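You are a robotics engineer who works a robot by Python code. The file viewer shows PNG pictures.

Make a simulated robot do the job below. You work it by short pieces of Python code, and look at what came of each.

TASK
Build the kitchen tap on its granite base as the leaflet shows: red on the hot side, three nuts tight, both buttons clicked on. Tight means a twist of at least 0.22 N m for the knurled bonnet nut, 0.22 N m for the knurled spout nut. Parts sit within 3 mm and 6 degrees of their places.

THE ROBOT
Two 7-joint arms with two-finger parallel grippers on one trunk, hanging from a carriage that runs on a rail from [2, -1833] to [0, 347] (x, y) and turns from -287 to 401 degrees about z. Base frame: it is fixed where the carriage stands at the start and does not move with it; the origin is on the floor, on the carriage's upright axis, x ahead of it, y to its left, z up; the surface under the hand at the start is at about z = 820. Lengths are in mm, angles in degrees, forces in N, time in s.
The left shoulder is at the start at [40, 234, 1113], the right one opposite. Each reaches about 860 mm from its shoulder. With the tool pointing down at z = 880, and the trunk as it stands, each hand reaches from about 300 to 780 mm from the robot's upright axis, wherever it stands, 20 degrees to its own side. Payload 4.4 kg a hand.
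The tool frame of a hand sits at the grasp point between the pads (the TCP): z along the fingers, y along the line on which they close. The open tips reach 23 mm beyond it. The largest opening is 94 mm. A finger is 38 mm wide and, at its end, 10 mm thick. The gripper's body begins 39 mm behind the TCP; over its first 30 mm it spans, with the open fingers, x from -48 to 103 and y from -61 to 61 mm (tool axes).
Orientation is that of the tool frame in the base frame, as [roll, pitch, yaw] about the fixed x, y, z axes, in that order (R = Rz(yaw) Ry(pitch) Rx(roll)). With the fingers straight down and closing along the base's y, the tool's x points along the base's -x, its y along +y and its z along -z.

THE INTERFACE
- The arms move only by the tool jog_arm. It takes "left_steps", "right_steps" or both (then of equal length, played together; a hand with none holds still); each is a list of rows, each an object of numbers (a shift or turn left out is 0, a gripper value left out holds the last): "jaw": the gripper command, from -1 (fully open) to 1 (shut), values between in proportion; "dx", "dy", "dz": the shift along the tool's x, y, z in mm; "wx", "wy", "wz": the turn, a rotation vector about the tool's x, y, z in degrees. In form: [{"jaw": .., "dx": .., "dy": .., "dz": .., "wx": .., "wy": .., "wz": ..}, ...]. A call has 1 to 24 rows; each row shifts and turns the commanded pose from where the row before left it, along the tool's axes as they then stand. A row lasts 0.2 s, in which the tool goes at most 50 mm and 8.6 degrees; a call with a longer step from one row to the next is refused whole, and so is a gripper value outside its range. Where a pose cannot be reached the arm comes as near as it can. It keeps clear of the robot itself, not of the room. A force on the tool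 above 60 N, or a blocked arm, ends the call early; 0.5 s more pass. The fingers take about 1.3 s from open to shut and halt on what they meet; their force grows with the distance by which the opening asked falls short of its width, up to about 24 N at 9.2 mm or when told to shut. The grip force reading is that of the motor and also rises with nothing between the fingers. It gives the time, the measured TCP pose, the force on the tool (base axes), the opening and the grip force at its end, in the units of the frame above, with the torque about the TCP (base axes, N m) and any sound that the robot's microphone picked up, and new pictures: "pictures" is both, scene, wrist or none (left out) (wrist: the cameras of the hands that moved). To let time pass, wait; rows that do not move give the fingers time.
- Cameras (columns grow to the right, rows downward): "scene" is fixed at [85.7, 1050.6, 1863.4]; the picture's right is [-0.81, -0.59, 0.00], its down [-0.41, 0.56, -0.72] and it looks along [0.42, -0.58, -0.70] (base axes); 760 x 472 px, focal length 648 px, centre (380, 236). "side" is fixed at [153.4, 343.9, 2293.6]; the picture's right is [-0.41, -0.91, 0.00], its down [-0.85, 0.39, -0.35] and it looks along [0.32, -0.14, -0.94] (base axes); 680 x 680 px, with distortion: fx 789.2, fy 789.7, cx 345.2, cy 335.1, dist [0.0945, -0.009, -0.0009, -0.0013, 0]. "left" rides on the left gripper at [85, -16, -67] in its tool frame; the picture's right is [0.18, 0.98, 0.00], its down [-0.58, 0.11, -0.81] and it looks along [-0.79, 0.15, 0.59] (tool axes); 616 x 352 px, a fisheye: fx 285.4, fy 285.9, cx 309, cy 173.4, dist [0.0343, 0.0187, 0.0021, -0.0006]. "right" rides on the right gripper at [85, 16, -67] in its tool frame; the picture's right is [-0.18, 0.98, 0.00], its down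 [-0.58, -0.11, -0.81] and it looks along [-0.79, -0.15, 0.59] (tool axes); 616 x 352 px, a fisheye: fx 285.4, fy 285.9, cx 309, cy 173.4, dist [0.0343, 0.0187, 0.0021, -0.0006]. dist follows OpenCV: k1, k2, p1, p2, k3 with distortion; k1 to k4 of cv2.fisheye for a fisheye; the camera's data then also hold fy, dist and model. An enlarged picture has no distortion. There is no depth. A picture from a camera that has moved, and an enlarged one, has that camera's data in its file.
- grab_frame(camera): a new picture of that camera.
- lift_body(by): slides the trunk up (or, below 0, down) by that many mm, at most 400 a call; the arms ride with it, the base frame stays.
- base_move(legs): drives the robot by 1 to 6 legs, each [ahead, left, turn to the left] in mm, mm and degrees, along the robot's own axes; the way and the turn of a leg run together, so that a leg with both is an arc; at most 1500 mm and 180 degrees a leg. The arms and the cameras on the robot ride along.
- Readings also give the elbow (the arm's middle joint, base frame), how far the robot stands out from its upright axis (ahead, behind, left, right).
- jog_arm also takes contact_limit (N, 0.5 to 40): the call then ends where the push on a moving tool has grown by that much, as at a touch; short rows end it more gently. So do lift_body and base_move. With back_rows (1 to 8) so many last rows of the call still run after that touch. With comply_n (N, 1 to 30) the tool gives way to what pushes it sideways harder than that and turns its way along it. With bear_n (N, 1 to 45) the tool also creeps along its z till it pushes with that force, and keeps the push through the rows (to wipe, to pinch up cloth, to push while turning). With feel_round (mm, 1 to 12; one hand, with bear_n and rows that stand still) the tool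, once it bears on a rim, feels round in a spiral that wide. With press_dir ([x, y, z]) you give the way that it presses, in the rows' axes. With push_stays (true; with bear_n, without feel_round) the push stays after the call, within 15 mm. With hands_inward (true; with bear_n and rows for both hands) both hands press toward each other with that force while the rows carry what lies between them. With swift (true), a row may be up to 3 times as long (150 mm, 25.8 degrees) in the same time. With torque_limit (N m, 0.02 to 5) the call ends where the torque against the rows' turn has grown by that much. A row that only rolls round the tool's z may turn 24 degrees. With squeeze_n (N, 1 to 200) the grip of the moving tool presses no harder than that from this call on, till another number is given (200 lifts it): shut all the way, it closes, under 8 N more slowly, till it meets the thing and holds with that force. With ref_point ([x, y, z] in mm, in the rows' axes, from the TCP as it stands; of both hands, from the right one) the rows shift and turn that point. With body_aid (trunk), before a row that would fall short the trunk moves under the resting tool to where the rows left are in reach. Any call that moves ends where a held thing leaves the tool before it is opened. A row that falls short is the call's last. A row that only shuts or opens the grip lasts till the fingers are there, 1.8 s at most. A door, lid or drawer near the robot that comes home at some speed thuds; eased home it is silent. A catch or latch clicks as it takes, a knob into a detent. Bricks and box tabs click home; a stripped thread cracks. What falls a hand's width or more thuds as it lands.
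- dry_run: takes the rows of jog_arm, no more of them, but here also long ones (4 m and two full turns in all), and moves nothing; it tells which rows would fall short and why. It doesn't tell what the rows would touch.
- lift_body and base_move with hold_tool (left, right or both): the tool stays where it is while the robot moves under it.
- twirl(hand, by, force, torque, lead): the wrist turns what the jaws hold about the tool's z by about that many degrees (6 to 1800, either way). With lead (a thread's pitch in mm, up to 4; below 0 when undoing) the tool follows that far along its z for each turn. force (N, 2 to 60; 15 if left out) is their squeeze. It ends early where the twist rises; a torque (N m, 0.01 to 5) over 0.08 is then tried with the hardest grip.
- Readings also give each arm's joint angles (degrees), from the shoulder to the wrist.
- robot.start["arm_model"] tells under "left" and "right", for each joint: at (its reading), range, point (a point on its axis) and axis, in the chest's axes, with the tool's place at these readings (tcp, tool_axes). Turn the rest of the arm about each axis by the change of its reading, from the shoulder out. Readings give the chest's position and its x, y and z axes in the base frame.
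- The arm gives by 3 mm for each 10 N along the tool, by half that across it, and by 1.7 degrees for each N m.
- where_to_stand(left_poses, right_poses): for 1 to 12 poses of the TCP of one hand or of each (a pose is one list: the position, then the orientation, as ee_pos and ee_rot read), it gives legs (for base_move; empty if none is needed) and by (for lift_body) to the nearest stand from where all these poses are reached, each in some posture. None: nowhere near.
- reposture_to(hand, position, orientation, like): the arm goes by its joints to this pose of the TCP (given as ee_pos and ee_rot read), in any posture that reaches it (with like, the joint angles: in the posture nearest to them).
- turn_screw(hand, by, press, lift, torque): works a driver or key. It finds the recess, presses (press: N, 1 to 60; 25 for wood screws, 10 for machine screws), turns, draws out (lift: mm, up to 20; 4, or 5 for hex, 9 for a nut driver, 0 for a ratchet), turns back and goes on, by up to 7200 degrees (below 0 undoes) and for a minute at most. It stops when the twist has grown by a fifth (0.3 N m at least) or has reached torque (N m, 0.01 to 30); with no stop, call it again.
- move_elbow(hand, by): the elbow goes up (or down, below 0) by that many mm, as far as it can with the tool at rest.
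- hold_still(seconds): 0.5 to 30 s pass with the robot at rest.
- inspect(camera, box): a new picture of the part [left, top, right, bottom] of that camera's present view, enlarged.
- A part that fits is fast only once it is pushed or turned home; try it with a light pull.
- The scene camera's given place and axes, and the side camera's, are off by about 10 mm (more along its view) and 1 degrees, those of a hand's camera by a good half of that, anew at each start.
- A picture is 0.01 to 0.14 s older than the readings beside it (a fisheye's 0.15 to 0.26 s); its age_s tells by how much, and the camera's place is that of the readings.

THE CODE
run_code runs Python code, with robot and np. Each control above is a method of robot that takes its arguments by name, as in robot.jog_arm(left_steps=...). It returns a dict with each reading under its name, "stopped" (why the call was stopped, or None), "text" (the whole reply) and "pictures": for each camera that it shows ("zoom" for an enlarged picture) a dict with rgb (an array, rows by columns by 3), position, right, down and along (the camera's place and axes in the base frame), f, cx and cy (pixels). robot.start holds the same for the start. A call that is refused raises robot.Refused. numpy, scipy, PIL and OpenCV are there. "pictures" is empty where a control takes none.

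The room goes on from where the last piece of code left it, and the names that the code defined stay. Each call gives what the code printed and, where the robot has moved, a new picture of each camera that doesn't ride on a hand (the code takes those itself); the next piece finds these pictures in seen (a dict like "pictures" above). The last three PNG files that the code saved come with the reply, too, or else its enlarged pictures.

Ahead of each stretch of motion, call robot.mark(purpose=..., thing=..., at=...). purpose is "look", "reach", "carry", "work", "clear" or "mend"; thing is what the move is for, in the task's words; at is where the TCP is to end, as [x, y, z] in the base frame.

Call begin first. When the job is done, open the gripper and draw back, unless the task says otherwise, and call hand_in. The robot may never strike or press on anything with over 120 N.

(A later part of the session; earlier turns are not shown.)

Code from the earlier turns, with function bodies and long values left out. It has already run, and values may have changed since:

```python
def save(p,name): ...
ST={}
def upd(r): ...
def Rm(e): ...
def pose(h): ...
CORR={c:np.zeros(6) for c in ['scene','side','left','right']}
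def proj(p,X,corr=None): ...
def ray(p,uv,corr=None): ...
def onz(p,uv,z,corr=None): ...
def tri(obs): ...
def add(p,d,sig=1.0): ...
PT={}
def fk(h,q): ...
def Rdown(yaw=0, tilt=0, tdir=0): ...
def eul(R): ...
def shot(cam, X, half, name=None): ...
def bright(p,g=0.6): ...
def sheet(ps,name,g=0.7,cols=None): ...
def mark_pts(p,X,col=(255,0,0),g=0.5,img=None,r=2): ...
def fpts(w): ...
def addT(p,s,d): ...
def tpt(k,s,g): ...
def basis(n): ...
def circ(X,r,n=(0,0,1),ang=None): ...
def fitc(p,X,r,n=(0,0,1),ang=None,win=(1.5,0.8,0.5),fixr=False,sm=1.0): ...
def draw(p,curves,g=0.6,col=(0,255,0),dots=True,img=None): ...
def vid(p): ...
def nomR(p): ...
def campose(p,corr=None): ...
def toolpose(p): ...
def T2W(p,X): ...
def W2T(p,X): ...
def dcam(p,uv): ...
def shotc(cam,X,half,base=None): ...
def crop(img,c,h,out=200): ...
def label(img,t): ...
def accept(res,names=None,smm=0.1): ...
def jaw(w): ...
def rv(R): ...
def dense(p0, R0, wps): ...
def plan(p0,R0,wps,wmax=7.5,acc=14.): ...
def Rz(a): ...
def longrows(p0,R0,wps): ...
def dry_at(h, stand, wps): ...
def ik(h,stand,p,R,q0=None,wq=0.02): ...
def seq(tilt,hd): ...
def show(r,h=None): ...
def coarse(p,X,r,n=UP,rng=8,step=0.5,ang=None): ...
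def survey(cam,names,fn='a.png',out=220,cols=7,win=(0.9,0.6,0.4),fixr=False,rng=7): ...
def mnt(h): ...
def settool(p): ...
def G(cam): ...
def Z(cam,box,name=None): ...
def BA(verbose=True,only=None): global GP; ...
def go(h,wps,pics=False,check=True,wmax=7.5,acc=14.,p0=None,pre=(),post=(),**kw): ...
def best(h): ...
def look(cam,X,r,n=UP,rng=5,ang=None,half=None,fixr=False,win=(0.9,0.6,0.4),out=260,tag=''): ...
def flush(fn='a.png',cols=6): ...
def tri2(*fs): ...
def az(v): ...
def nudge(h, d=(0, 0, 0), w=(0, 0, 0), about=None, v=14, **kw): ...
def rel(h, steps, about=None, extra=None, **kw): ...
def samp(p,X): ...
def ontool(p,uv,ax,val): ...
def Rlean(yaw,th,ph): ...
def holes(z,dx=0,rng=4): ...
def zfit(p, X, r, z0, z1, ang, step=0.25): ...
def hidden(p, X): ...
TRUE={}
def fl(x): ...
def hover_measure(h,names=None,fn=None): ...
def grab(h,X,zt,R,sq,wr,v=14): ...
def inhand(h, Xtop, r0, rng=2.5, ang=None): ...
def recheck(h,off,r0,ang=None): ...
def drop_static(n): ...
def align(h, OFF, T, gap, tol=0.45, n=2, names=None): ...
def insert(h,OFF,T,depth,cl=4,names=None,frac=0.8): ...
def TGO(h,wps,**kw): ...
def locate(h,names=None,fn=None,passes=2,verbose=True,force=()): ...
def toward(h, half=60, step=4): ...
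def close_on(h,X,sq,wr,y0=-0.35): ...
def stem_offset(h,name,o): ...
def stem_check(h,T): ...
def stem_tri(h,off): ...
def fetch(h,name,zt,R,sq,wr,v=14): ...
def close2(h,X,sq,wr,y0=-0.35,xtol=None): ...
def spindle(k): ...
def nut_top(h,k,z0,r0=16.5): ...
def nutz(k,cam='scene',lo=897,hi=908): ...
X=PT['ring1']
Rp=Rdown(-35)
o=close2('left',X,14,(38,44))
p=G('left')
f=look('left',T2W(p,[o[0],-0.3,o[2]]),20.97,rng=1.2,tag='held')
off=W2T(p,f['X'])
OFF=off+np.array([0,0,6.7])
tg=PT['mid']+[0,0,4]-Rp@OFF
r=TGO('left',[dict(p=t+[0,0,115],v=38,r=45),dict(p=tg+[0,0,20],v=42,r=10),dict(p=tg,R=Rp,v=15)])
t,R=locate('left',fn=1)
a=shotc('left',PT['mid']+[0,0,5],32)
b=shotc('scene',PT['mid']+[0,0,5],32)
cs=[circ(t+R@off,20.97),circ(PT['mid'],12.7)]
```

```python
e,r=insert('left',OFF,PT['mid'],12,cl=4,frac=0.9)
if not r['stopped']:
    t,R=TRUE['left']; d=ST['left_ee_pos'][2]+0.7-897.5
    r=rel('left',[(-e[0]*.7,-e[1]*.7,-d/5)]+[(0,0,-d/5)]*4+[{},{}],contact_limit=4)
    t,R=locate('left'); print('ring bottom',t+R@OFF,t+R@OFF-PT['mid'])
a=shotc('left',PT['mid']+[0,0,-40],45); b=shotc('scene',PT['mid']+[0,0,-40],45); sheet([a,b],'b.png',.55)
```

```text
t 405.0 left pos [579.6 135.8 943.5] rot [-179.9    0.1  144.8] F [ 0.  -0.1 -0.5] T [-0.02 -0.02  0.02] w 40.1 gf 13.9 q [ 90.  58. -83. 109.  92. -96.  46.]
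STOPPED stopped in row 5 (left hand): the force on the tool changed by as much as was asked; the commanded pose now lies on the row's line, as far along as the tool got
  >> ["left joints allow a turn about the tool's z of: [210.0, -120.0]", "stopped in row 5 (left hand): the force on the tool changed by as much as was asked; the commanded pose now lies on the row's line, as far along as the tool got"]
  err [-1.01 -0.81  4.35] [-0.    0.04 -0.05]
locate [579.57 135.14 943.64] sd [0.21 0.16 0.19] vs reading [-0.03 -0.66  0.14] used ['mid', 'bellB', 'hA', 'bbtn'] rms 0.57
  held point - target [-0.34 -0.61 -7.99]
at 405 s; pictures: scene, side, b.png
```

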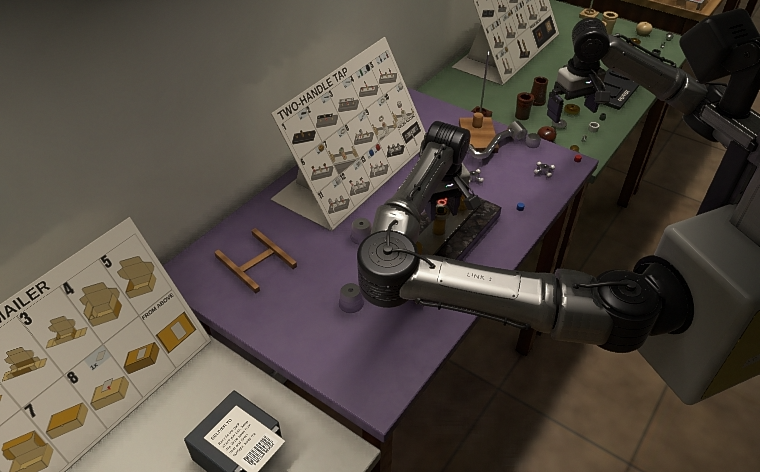

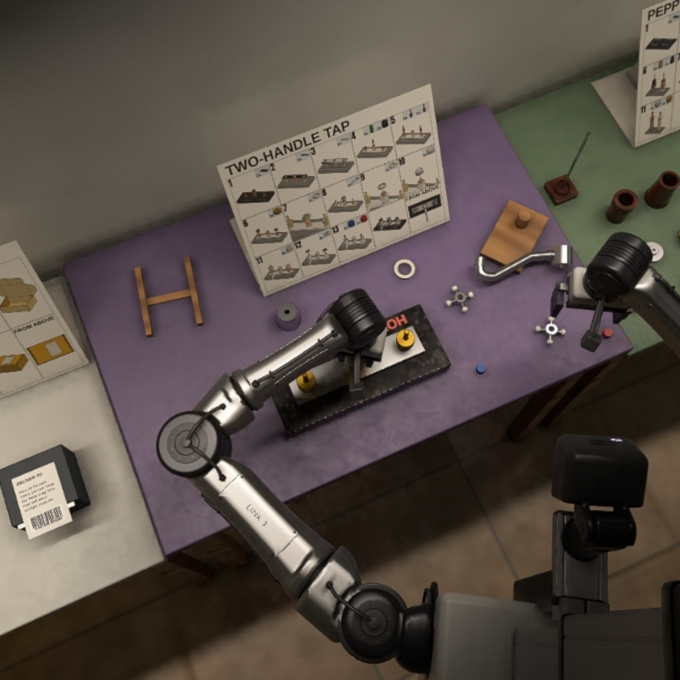

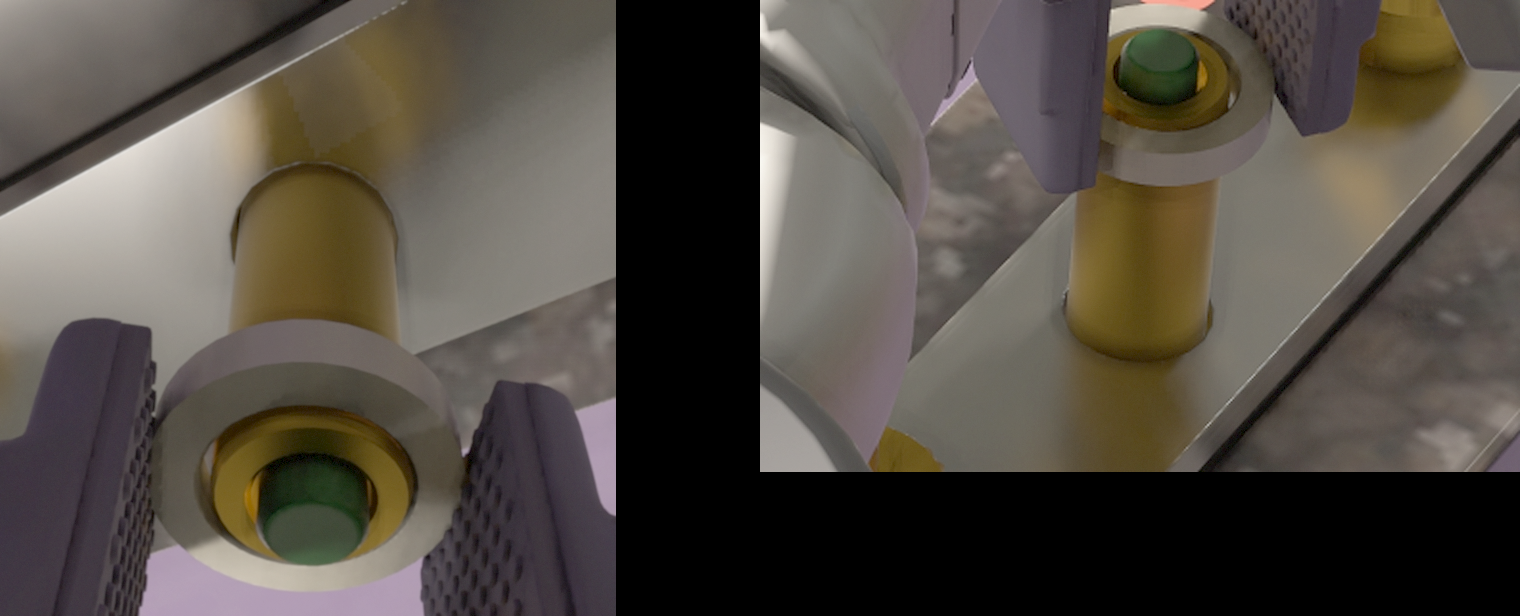

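```python
r=rel('left',[(0.35,0.6,0.2),(0,0,-2),(0,0,-4),(0,0,-8),(0,0,-10),(0,0,-10),(0,0,-8),(0,0,-4),{},{}],contact_limit=5)
t,R=locate('left'); print('ring bottom',t+R@OFF,t+R@OFF-PT['mid'])
a=shotc('left',PT['mid']+[0,0,-40],45); b=shotc('scene',PT['mid']+[0,0,-40],45); sheet([a,b],'b.png',.55)
```

```text
t 407.8 left pos [581.1 136.2 897.1] rot [-179.9    0.1  144.8] F [-0.1  0.4  0.5] T [ 0.02 -0.01 -0.02] w 40.1 gf 14.1 q [ 86.  59. -85. 109.  88. -92.  46.]
  >> ["left joints allow a turn about the tool's z of: [210.0, -120.0]"]
  err [ 1.12  0.03 -0.53] [ 0.03 -0.06  0.08]
locate [580.7  135.65 897.94] sd [0.6  0.3  0.38] vs reading [-0.4  -0.55  0.84] used ['bellB'] rms 0.62
ring bottom [580.5  135.42 873.79] [  0.8   -0.09 -53.69]
at 408 s; pictures: scene, side, b.png
```

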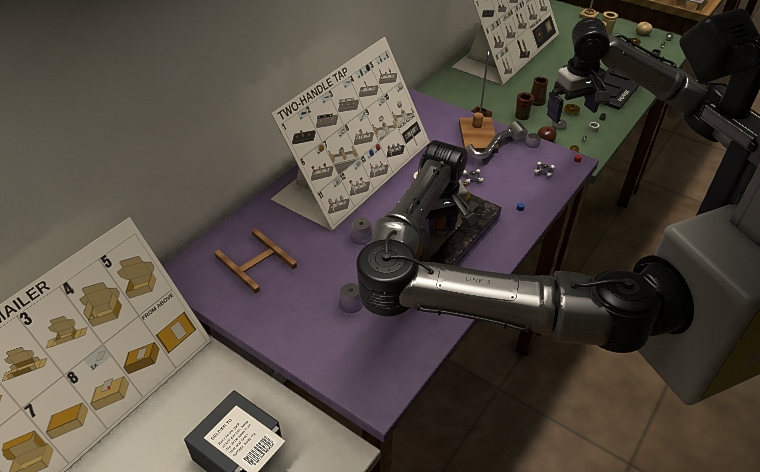

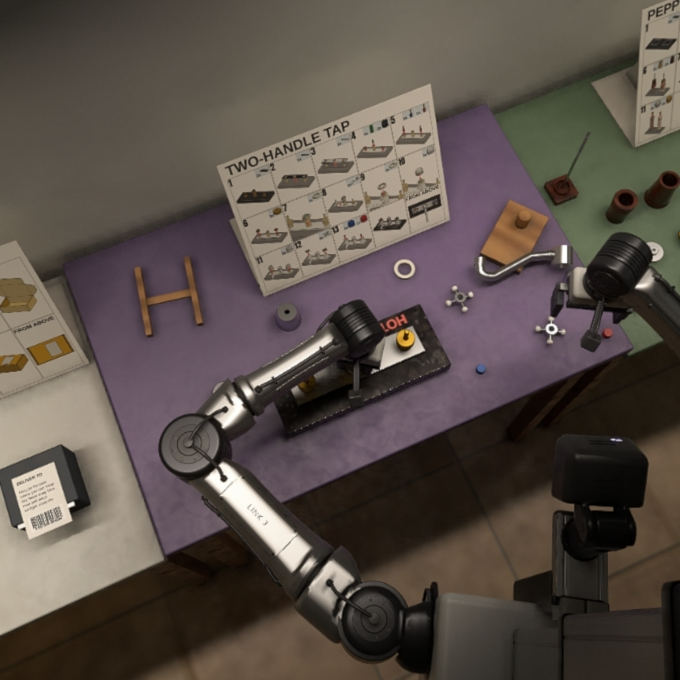

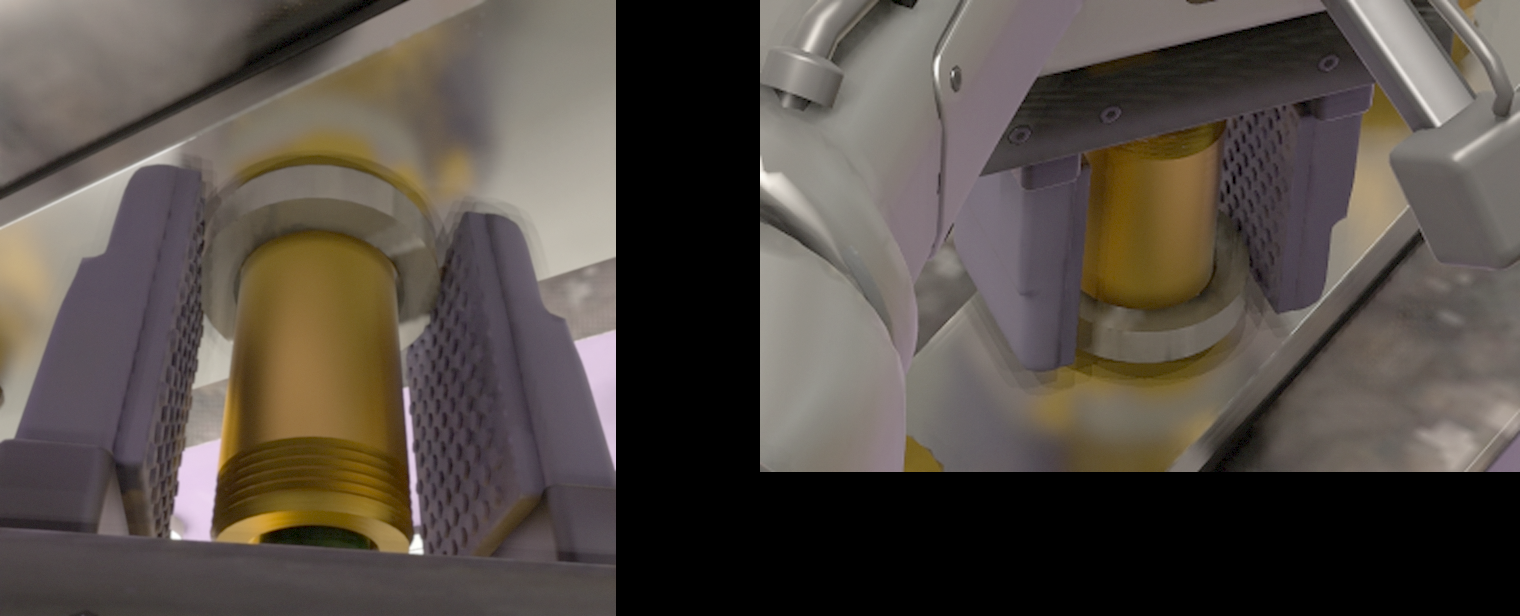

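```python
robot.mark(purpose='clear',thing='white ring',at=fl(TRUE['left'][0]+[0,0,80]))
r=show(robot.jog_arm(left_steps=[{'jaw':jaw(58)},{}],squeeze_n=200),'left')
t,R=locate('left'); a=shotc('left',PT['mid']+[0,0,-50],35); b=shotc('scene',PT['mid']+[0,0,-50],35)
z=zfit(b,PT['mid'],20.97,864,882,np.arange(70,170,3),0.1); print('ring top',z); cs=[circ([*PT['mid'][:2],z],20.97)]; sheet([draw(a,cs),draw(b,cs)],'a.png',1)
s1=shot('side',[620,-270,850],75); c1=shot('scene',[620,-250,850],75); sheet([s1,c1],'b.png',.7)
save(bright(G('right')),'c.png')
```

```text
t 408.8 left pos [581.1 136.3 897.1] rot [-179.9    0.1  144.8] F [-0.6 -0.5  0.2] T [-0.05 -0.02  0.02] w 58.1 gf 0.1 q [ 86.  59. -85. 109.  88. -92.  46.]
  >> ["left joints allow a turn about the tool's z of: [210.0, -120.0]"]
locate [580.78 135.59 897.56] sd [0.6  0.31 0.37] vs reading [-0.32 -0.71  0.46] used ['bellB'] rms 0.48
ring top 881.0000000000039
at 409 s; pictures: scene, side, a.png, b.png, c.png
```

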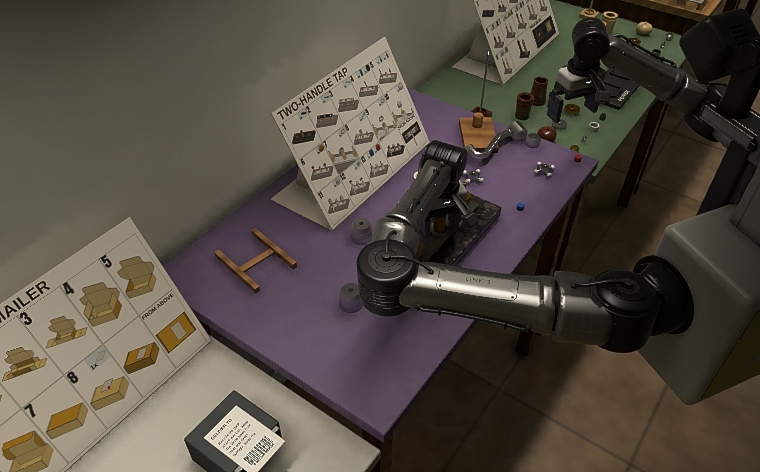

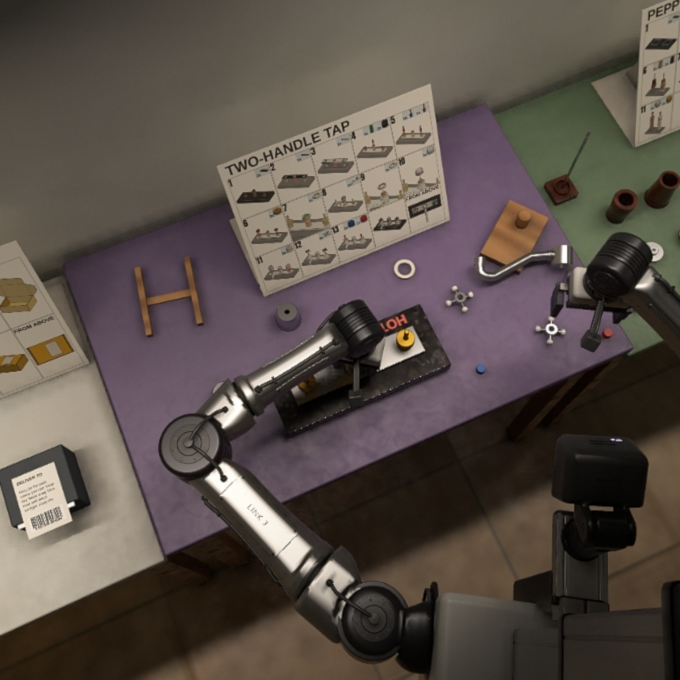

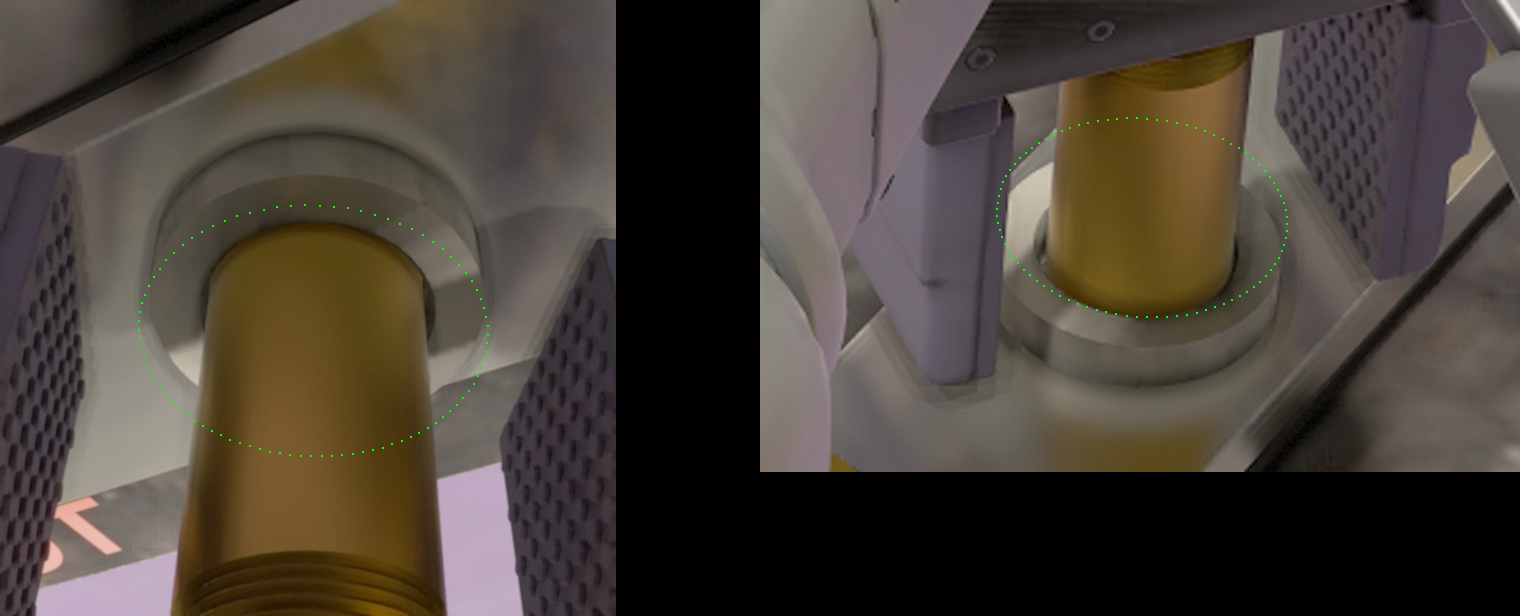

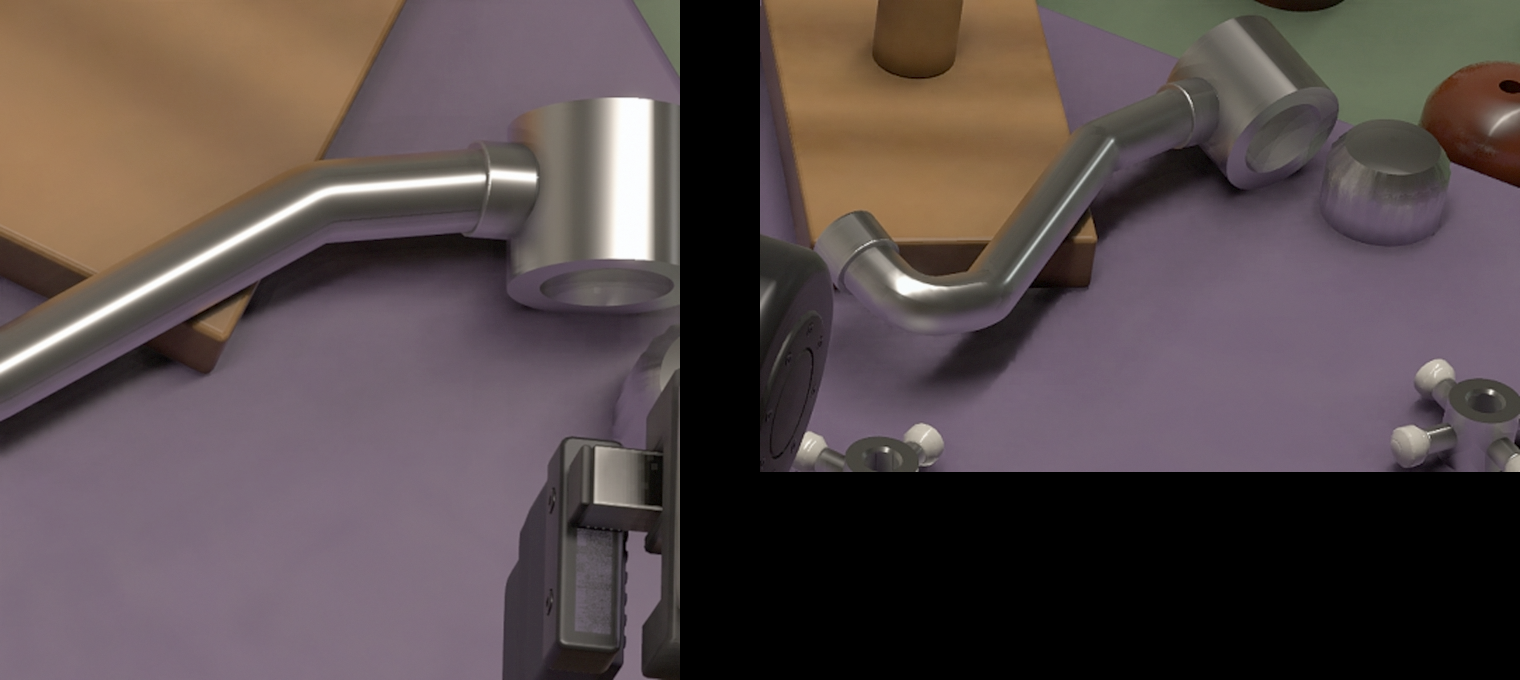

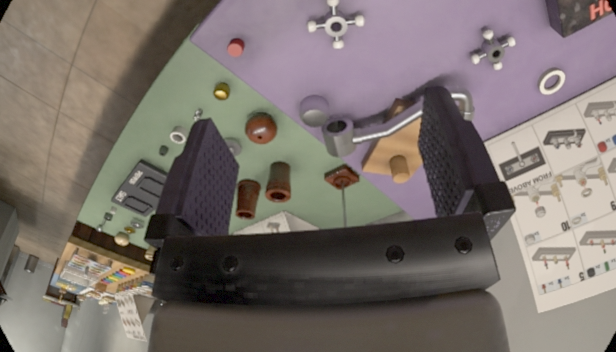

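```python
import inspect as _I
s=G('side'); c=G('scene'); r=G('right')
save(s,'s.png') if False else None
from PIL import Image
Image.fromarray(s['rgb']).save('s.png'); Image.fromarray(c['rgb']).save('c.png'); Image.fromarray(r['rgb']).save('r.png')
print(CORR); print(PT)
```

```text
{'scene': array([-2.18,  4.74, -2.1 , -0.25,  0.31, -0.24]), 'side': array([ 0.17, -1.88,  2.72,  0.08, -0.28, -0.41]), 'left': array([3.75, 0.31, 7.1 , 0.22, 0.61, 0.58]), 'right': array([ -4.11,  -1.04, -10.49,  -0.12,  -0.51,  -0.14])}
{'b_fl': array([647.76, 304.04, 850.83]), 'b_fr': array([648.07, -32.68, 850.82]), 'b_nl': array([511.45, 302.65, 850.83]), 'b_nr': array([512.13, -32.25, 850.82]), 'bbtn': array([485.07, -87.86, 834.05]), 'bellA': array([633.72, 384.7 , 862.61]), 'bellB': array([735.05, 213.82, 862.59]), 'cold': array([579.36, 237.09, 892.63]), 'g_fl': array([882.8 , 546.69, 839.99]), 'g_fr': array([836.5 , 287.53, 840.  ]), 'g_nl': array([828.02, 555.55, 839.99]), 'g_nr': array([781.74, 297.3 , 839.99]), 'gh_l': array([850.71, 521.79, 840.01]), 'gh_m': array([833.13, 421.74, 839.99]), 'gh_r': array([815.5 , 321.71, 840.02]), 'green': array([437.09,  29.89, 852.94]), 'hA': array([ 632.79, -115.92,  841.04]), 'hB': array([ 500.16, -247.88,  841.05]), 'hot': array([579.87,  33.91, 892.64]), 'mid': array([579.7 , 135.51, 927.48]), 'nutA': array([699.11, 293.87, 837.63]), 'nutB': array([706.52, 136.28, 837.67]), 'p_fl': array([981.22, 542.88, 843.6 ]), 'p_fr': array([990.6 , 279.09, 829.34]), 'p_nl': array([927.47, 539.71, 857.7 ]), 'p_nr': array([938.52, 276.64, 841.89]), 'ph_l': array([955.26, 511.46, 849.59]), 'ph_m': array([959.45, 410.11, 844.  ]), 'ph_r': array([963.8 , 308.75, 838.57]), 'rbtn': array([ 450.93, -347.2 ,  834.06]), 'red': array([717.78, 477.27, 883.66]),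 'ring1': array([706.39,  56.4 , 828.68]), 'ring2': array([738.99, -44.5 , 828.68]), 'blue': array([498.02, 400.91, 883.66]), 'seat1': array([499.65, 455.99, 836.85]), 'seat2': array([498.76, 512.09, 836.84]), 'redF': array([717.78, 477.67, 844.42]), 'blueF': array([497.88, 400.86, 844.42])}
at 409 s; pictures: s.png, c.png, r.png
```

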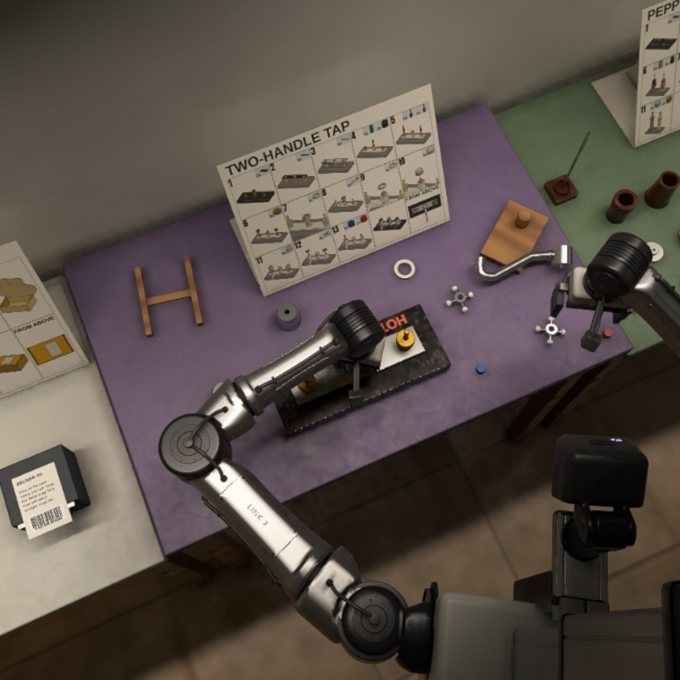

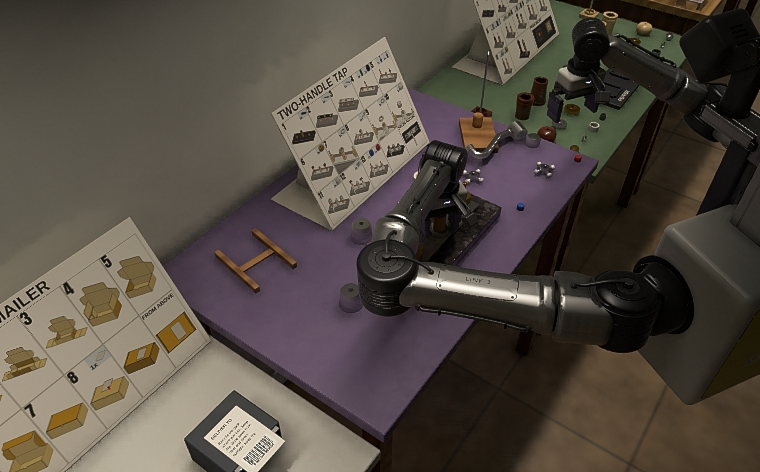

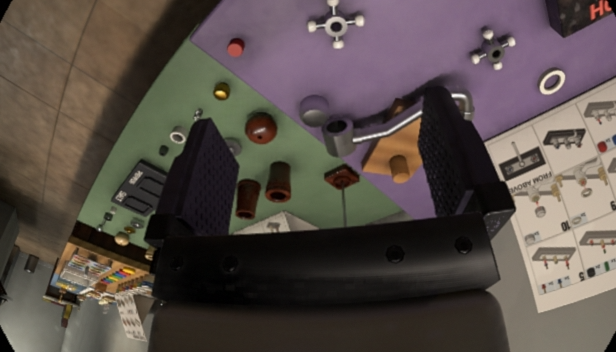

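```python
a=Z('side',[465,195,585,315]); b=Z('scene',[455,100,555,175]); d=Z('right',[290,70,490,200])
Image.fromarray(a['rgb']).save('a.png'); Image.fromarray(b['rgb']).save('b.png'); Image.fromarray(d['rgb']).save('d.png')
print(a['rgb'].shape,b['rgb'].shape,d['rgb'].shape)
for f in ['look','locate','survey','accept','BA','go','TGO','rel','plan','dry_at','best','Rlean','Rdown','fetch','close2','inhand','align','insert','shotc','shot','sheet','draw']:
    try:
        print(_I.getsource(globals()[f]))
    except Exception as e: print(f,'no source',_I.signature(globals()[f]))
```

```text
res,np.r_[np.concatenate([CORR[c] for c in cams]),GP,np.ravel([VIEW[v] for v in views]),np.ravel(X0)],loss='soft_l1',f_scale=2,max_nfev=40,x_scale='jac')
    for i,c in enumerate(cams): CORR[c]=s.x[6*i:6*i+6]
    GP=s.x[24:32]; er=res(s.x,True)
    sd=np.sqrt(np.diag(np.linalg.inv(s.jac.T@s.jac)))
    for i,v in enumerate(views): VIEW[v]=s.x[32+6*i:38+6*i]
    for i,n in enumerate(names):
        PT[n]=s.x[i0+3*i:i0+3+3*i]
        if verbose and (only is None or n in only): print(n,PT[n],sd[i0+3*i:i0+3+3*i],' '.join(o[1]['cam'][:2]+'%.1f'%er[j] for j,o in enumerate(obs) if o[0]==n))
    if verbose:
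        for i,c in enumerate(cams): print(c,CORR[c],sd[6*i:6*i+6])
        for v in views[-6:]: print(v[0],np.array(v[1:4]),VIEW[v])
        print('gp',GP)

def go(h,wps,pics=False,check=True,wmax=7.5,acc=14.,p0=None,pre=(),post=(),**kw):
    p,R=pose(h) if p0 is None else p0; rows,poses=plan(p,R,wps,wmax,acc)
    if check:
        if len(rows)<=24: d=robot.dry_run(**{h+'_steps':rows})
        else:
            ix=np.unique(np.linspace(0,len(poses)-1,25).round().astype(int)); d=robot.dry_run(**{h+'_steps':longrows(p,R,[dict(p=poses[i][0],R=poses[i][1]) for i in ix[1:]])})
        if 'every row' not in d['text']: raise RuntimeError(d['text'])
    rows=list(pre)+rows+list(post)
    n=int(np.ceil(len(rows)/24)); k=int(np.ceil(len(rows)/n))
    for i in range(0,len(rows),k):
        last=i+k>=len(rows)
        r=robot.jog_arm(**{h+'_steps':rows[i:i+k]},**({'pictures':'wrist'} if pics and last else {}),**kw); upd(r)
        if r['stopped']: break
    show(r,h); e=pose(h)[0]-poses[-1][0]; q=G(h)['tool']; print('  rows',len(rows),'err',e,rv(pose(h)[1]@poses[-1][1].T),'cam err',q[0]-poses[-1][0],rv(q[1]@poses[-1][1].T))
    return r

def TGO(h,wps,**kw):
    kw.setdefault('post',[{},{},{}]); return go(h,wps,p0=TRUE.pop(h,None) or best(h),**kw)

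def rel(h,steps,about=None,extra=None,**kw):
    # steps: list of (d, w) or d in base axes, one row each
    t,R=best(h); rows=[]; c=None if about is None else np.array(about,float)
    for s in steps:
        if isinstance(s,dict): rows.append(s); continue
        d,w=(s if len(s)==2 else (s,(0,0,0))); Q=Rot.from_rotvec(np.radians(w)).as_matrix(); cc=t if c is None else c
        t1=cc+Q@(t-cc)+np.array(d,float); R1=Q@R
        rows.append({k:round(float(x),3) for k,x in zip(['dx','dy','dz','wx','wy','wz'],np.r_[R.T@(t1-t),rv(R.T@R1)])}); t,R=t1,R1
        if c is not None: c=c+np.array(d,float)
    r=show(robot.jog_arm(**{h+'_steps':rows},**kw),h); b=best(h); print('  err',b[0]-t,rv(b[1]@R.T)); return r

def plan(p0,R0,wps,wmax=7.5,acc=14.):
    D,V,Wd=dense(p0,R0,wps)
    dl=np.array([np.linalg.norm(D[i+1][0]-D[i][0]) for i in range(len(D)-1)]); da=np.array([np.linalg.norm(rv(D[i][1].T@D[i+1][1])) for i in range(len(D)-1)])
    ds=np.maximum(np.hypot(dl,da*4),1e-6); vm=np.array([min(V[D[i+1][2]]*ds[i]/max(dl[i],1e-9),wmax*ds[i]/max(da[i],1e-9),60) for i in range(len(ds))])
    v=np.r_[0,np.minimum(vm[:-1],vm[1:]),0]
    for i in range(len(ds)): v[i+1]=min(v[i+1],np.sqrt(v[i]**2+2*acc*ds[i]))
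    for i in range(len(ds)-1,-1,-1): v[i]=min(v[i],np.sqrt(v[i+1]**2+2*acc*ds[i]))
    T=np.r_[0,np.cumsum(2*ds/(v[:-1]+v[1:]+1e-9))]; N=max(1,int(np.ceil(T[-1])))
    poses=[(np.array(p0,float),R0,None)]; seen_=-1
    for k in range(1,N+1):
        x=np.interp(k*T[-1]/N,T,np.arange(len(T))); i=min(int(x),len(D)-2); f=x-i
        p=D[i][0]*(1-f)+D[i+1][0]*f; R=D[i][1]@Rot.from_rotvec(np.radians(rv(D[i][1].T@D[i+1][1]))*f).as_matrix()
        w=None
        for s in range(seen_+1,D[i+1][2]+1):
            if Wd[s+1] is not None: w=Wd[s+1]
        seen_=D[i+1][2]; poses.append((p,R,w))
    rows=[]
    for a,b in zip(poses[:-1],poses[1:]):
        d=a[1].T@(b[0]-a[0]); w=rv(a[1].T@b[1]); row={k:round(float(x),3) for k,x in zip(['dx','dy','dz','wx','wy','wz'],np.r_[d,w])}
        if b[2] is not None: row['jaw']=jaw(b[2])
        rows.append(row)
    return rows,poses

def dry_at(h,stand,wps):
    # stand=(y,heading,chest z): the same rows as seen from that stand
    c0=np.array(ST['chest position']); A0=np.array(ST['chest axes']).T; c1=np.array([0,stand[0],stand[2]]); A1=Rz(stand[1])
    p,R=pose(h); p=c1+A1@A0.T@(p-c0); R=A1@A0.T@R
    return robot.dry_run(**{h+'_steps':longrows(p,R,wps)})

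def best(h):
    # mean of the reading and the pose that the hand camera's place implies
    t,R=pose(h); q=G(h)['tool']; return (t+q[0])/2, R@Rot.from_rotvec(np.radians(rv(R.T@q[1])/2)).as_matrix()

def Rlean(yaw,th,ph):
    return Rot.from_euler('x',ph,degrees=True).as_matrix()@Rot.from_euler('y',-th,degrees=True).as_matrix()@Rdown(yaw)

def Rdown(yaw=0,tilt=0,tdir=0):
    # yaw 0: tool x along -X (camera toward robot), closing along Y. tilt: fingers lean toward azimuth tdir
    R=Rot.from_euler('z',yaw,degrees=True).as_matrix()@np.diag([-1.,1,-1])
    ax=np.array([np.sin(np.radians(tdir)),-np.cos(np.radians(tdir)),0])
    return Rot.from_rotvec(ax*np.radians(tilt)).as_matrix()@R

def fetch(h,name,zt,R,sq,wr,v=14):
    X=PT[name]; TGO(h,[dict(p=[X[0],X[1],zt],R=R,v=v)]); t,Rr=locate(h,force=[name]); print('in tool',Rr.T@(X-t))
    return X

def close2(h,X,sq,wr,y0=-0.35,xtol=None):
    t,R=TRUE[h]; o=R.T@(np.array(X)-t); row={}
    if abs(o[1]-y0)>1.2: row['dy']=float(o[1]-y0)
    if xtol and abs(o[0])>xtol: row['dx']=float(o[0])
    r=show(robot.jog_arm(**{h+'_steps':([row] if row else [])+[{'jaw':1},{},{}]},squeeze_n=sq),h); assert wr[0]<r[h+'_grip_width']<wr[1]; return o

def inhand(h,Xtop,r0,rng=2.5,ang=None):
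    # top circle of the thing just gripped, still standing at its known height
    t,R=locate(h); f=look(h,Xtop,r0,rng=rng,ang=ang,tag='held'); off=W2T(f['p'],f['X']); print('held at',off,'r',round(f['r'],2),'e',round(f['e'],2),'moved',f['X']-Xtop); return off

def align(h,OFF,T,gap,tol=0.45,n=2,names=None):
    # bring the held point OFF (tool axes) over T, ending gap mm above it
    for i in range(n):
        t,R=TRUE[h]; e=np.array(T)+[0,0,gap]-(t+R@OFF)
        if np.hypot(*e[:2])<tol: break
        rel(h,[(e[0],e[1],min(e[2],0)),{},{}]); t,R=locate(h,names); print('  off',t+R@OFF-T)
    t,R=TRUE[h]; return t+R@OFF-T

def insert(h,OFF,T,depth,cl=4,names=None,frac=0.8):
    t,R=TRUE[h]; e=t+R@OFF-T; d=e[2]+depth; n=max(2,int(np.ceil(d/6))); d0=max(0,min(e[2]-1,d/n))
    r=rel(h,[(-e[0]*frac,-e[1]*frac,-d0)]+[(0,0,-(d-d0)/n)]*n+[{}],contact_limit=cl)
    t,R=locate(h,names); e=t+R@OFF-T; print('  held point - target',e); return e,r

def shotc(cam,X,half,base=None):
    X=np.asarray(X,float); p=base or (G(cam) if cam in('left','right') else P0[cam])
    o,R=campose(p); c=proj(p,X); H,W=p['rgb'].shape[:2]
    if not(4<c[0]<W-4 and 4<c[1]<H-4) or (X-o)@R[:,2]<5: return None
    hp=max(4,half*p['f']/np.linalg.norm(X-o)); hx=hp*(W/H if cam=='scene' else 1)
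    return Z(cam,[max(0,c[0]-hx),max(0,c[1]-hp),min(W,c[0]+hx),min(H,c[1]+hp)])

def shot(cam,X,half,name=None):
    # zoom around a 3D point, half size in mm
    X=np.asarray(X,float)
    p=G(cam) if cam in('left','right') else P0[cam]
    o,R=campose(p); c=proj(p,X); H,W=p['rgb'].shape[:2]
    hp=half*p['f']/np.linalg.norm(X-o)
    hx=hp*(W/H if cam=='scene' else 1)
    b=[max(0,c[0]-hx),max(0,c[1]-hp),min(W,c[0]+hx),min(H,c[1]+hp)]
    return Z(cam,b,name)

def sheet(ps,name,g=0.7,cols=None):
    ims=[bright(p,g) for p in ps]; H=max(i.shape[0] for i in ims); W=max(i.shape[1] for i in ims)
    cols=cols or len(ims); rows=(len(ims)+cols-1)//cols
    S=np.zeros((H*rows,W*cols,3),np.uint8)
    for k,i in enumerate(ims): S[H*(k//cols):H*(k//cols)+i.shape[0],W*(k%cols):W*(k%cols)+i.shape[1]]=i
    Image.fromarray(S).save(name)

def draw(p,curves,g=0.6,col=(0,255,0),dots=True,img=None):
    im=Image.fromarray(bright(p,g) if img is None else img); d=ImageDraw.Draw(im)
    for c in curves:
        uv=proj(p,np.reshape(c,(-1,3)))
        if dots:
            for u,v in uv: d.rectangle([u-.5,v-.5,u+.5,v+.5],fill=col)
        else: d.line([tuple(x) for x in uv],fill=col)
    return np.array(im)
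at 409 s; pictures: a.png, b.png, d.png
```

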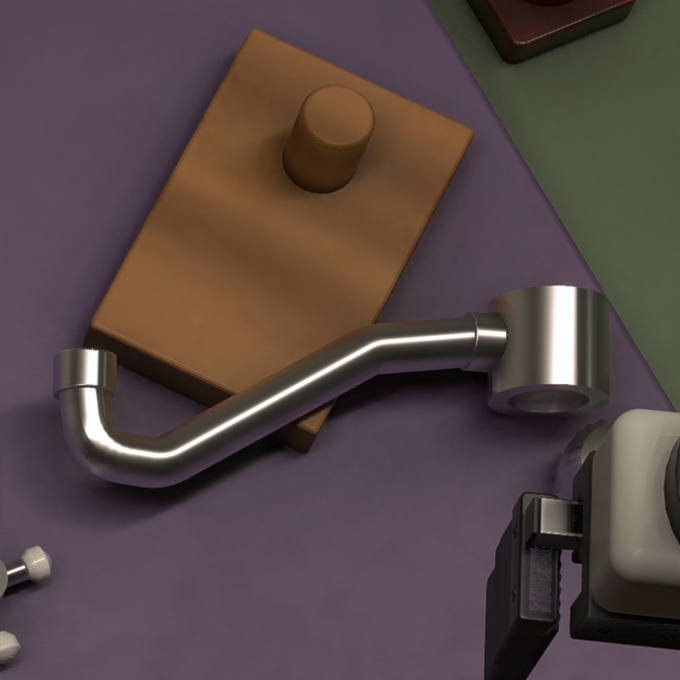

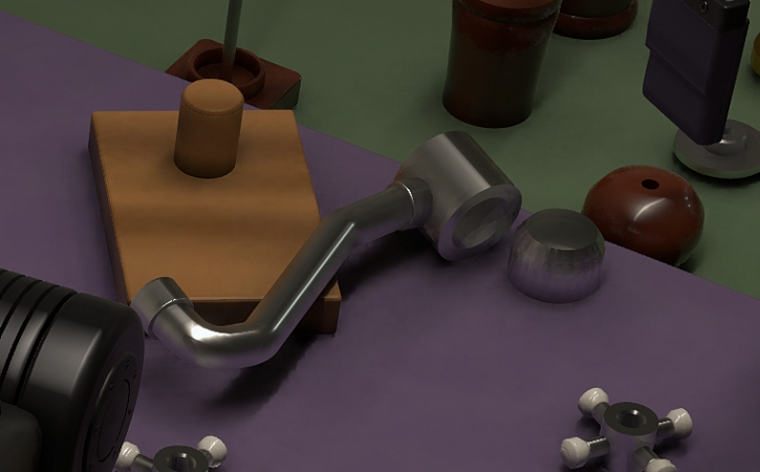

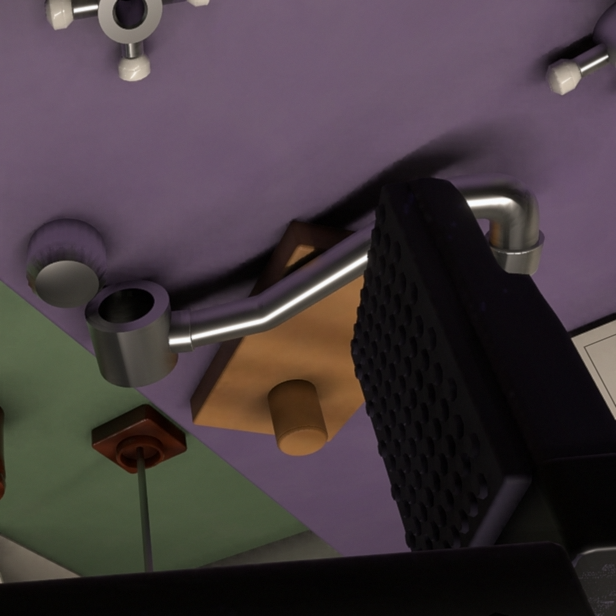

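```python
spA,spB,spD=a,b,d
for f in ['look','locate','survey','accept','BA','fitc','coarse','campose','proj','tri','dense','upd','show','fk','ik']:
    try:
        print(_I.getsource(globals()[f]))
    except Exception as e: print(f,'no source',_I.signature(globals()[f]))
l1=Z('side',[325,150,455,250]); l2=Z('side',[255,195,415,295])
Image.fromarray(bright(l1,0.8)).save('a.png'); Image.fromarray(bright(l2,0.8)).save('b.png')
```

```text
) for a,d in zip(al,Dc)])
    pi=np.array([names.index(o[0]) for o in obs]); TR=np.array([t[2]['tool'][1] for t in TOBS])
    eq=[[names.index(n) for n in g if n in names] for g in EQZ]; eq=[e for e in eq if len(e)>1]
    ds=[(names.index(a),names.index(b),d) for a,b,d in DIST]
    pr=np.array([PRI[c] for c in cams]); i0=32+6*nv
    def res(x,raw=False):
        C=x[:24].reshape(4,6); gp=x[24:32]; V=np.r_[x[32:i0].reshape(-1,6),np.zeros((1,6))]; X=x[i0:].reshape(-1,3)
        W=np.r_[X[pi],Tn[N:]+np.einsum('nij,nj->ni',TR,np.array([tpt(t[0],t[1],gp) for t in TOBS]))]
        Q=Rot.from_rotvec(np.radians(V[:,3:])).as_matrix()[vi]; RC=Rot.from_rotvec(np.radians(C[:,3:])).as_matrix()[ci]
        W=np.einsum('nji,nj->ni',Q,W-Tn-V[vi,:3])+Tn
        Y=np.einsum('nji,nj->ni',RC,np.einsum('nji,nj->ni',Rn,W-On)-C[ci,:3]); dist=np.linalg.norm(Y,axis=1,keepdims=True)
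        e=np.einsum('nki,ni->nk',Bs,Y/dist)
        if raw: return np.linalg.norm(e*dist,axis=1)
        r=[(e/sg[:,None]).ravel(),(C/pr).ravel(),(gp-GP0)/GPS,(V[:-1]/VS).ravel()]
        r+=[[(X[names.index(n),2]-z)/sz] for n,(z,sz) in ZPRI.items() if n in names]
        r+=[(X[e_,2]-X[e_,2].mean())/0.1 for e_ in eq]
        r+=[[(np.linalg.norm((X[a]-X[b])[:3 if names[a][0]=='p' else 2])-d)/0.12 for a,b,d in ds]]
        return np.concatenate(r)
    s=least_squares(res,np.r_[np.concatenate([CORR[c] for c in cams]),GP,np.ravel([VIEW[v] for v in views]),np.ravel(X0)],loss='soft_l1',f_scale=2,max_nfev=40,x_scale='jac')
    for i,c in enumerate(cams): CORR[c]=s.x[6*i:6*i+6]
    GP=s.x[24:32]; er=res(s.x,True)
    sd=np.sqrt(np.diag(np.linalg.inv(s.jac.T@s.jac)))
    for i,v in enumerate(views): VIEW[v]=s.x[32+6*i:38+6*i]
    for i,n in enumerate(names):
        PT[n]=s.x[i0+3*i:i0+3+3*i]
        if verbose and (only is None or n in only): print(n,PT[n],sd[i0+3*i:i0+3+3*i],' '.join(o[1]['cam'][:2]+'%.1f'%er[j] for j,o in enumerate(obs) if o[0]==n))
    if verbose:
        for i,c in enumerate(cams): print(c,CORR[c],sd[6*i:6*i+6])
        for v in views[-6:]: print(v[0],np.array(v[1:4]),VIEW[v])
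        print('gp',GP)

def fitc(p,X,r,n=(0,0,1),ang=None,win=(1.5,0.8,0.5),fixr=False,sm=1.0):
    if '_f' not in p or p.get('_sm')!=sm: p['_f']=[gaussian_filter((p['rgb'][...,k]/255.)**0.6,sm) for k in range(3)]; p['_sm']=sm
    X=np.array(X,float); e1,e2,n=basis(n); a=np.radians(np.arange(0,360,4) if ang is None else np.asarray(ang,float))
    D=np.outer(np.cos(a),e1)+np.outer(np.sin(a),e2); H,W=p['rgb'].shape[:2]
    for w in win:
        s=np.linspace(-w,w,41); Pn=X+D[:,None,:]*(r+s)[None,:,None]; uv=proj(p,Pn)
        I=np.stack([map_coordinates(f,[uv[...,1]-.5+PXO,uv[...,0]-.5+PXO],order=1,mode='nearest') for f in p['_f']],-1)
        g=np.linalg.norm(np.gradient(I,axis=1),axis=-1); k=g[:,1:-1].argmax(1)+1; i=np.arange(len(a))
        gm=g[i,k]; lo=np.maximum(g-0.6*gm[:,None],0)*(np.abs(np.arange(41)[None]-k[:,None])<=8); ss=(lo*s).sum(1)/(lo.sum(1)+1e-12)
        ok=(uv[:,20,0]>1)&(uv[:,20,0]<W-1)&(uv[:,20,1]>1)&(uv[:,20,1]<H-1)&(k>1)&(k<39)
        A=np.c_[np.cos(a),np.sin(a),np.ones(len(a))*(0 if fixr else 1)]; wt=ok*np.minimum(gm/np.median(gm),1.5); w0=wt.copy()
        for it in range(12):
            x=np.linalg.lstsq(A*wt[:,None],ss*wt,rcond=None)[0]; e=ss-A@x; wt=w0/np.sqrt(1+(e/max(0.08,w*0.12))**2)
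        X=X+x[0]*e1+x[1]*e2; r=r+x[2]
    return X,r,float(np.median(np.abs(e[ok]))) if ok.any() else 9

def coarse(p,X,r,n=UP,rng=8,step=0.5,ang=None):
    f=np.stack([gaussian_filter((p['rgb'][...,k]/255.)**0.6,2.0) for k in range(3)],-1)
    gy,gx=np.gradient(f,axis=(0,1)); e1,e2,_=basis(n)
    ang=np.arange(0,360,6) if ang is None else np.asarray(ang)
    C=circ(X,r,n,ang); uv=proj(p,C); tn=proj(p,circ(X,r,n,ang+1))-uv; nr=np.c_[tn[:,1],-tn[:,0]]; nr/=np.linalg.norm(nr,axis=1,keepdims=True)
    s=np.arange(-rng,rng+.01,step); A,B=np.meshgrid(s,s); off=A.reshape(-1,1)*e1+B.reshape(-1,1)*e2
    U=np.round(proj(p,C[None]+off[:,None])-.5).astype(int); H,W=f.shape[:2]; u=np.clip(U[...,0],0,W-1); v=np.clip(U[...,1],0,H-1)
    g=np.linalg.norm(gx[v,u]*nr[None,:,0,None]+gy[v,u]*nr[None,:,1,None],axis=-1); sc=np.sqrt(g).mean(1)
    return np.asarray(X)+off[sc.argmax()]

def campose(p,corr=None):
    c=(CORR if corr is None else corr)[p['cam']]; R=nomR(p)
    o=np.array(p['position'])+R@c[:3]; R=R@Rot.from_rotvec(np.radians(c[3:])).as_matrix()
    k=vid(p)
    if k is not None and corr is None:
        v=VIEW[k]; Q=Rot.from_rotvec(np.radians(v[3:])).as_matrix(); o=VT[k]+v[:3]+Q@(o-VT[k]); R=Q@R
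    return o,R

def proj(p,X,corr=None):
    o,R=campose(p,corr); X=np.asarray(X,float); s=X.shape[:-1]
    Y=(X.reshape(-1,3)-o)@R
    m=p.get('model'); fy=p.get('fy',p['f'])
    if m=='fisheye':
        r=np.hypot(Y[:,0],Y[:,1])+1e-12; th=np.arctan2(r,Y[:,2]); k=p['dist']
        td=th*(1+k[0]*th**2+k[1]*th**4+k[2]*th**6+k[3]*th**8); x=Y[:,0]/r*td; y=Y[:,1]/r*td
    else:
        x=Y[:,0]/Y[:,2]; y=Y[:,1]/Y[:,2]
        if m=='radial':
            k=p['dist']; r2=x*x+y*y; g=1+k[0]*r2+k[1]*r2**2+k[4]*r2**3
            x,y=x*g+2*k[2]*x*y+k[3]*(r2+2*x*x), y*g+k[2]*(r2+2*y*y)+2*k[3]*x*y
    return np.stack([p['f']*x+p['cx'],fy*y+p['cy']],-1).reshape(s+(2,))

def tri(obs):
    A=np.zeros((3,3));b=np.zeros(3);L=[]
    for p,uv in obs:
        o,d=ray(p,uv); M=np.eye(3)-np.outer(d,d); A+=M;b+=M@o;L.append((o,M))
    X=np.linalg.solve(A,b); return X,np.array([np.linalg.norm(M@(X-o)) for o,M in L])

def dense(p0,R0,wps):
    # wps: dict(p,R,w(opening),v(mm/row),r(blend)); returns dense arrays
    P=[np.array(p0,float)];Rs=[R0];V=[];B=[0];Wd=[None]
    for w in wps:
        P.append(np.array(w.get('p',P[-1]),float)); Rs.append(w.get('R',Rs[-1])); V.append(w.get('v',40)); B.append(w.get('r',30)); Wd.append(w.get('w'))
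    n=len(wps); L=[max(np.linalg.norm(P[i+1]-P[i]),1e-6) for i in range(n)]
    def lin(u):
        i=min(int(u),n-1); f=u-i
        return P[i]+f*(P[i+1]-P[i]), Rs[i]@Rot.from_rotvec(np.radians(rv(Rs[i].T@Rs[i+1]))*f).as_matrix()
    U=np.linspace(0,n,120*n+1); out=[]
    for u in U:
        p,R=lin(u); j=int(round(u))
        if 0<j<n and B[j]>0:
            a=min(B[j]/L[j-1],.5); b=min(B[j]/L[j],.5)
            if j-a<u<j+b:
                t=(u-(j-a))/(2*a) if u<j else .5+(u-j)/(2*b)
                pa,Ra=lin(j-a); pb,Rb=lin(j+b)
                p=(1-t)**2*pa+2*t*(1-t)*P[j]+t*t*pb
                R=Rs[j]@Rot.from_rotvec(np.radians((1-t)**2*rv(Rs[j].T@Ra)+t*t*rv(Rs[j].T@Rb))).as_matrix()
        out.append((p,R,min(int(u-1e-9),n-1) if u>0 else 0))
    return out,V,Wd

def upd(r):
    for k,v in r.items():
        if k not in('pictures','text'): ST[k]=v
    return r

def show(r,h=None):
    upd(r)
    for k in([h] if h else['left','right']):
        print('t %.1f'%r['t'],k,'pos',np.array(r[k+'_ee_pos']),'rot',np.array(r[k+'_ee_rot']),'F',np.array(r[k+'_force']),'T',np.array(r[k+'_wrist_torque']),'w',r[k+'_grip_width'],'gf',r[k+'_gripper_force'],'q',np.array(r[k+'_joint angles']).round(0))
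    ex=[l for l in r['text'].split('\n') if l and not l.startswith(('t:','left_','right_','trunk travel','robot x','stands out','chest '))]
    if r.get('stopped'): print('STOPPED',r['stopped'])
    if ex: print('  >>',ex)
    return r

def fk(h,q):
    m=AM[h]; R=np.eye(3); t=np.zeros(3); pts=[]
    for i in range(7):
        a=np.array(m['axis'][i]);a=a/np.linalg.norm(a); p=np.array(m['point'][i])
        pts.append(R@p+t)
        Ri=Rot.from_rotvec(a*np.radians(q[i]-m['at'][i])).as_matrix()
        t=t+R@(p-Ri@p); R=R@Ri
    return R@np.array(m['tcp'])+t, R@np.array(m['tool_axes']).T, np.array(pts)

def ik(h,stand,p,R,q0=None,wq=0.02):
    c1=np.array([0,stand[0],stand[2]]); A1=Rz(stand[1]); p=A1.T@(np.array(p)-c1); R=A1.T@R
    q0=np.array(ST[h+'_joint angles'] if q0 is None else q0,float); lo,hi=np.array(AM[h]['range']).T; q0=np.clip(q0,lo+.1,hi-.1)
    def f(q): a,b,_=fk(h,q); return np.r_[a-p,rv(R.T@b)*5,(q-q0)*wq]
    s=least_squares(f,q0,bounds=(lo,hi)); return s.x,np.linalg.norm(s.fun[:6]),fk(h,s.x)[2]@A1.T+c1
at 409 s; pictures: a.png, b.png
```

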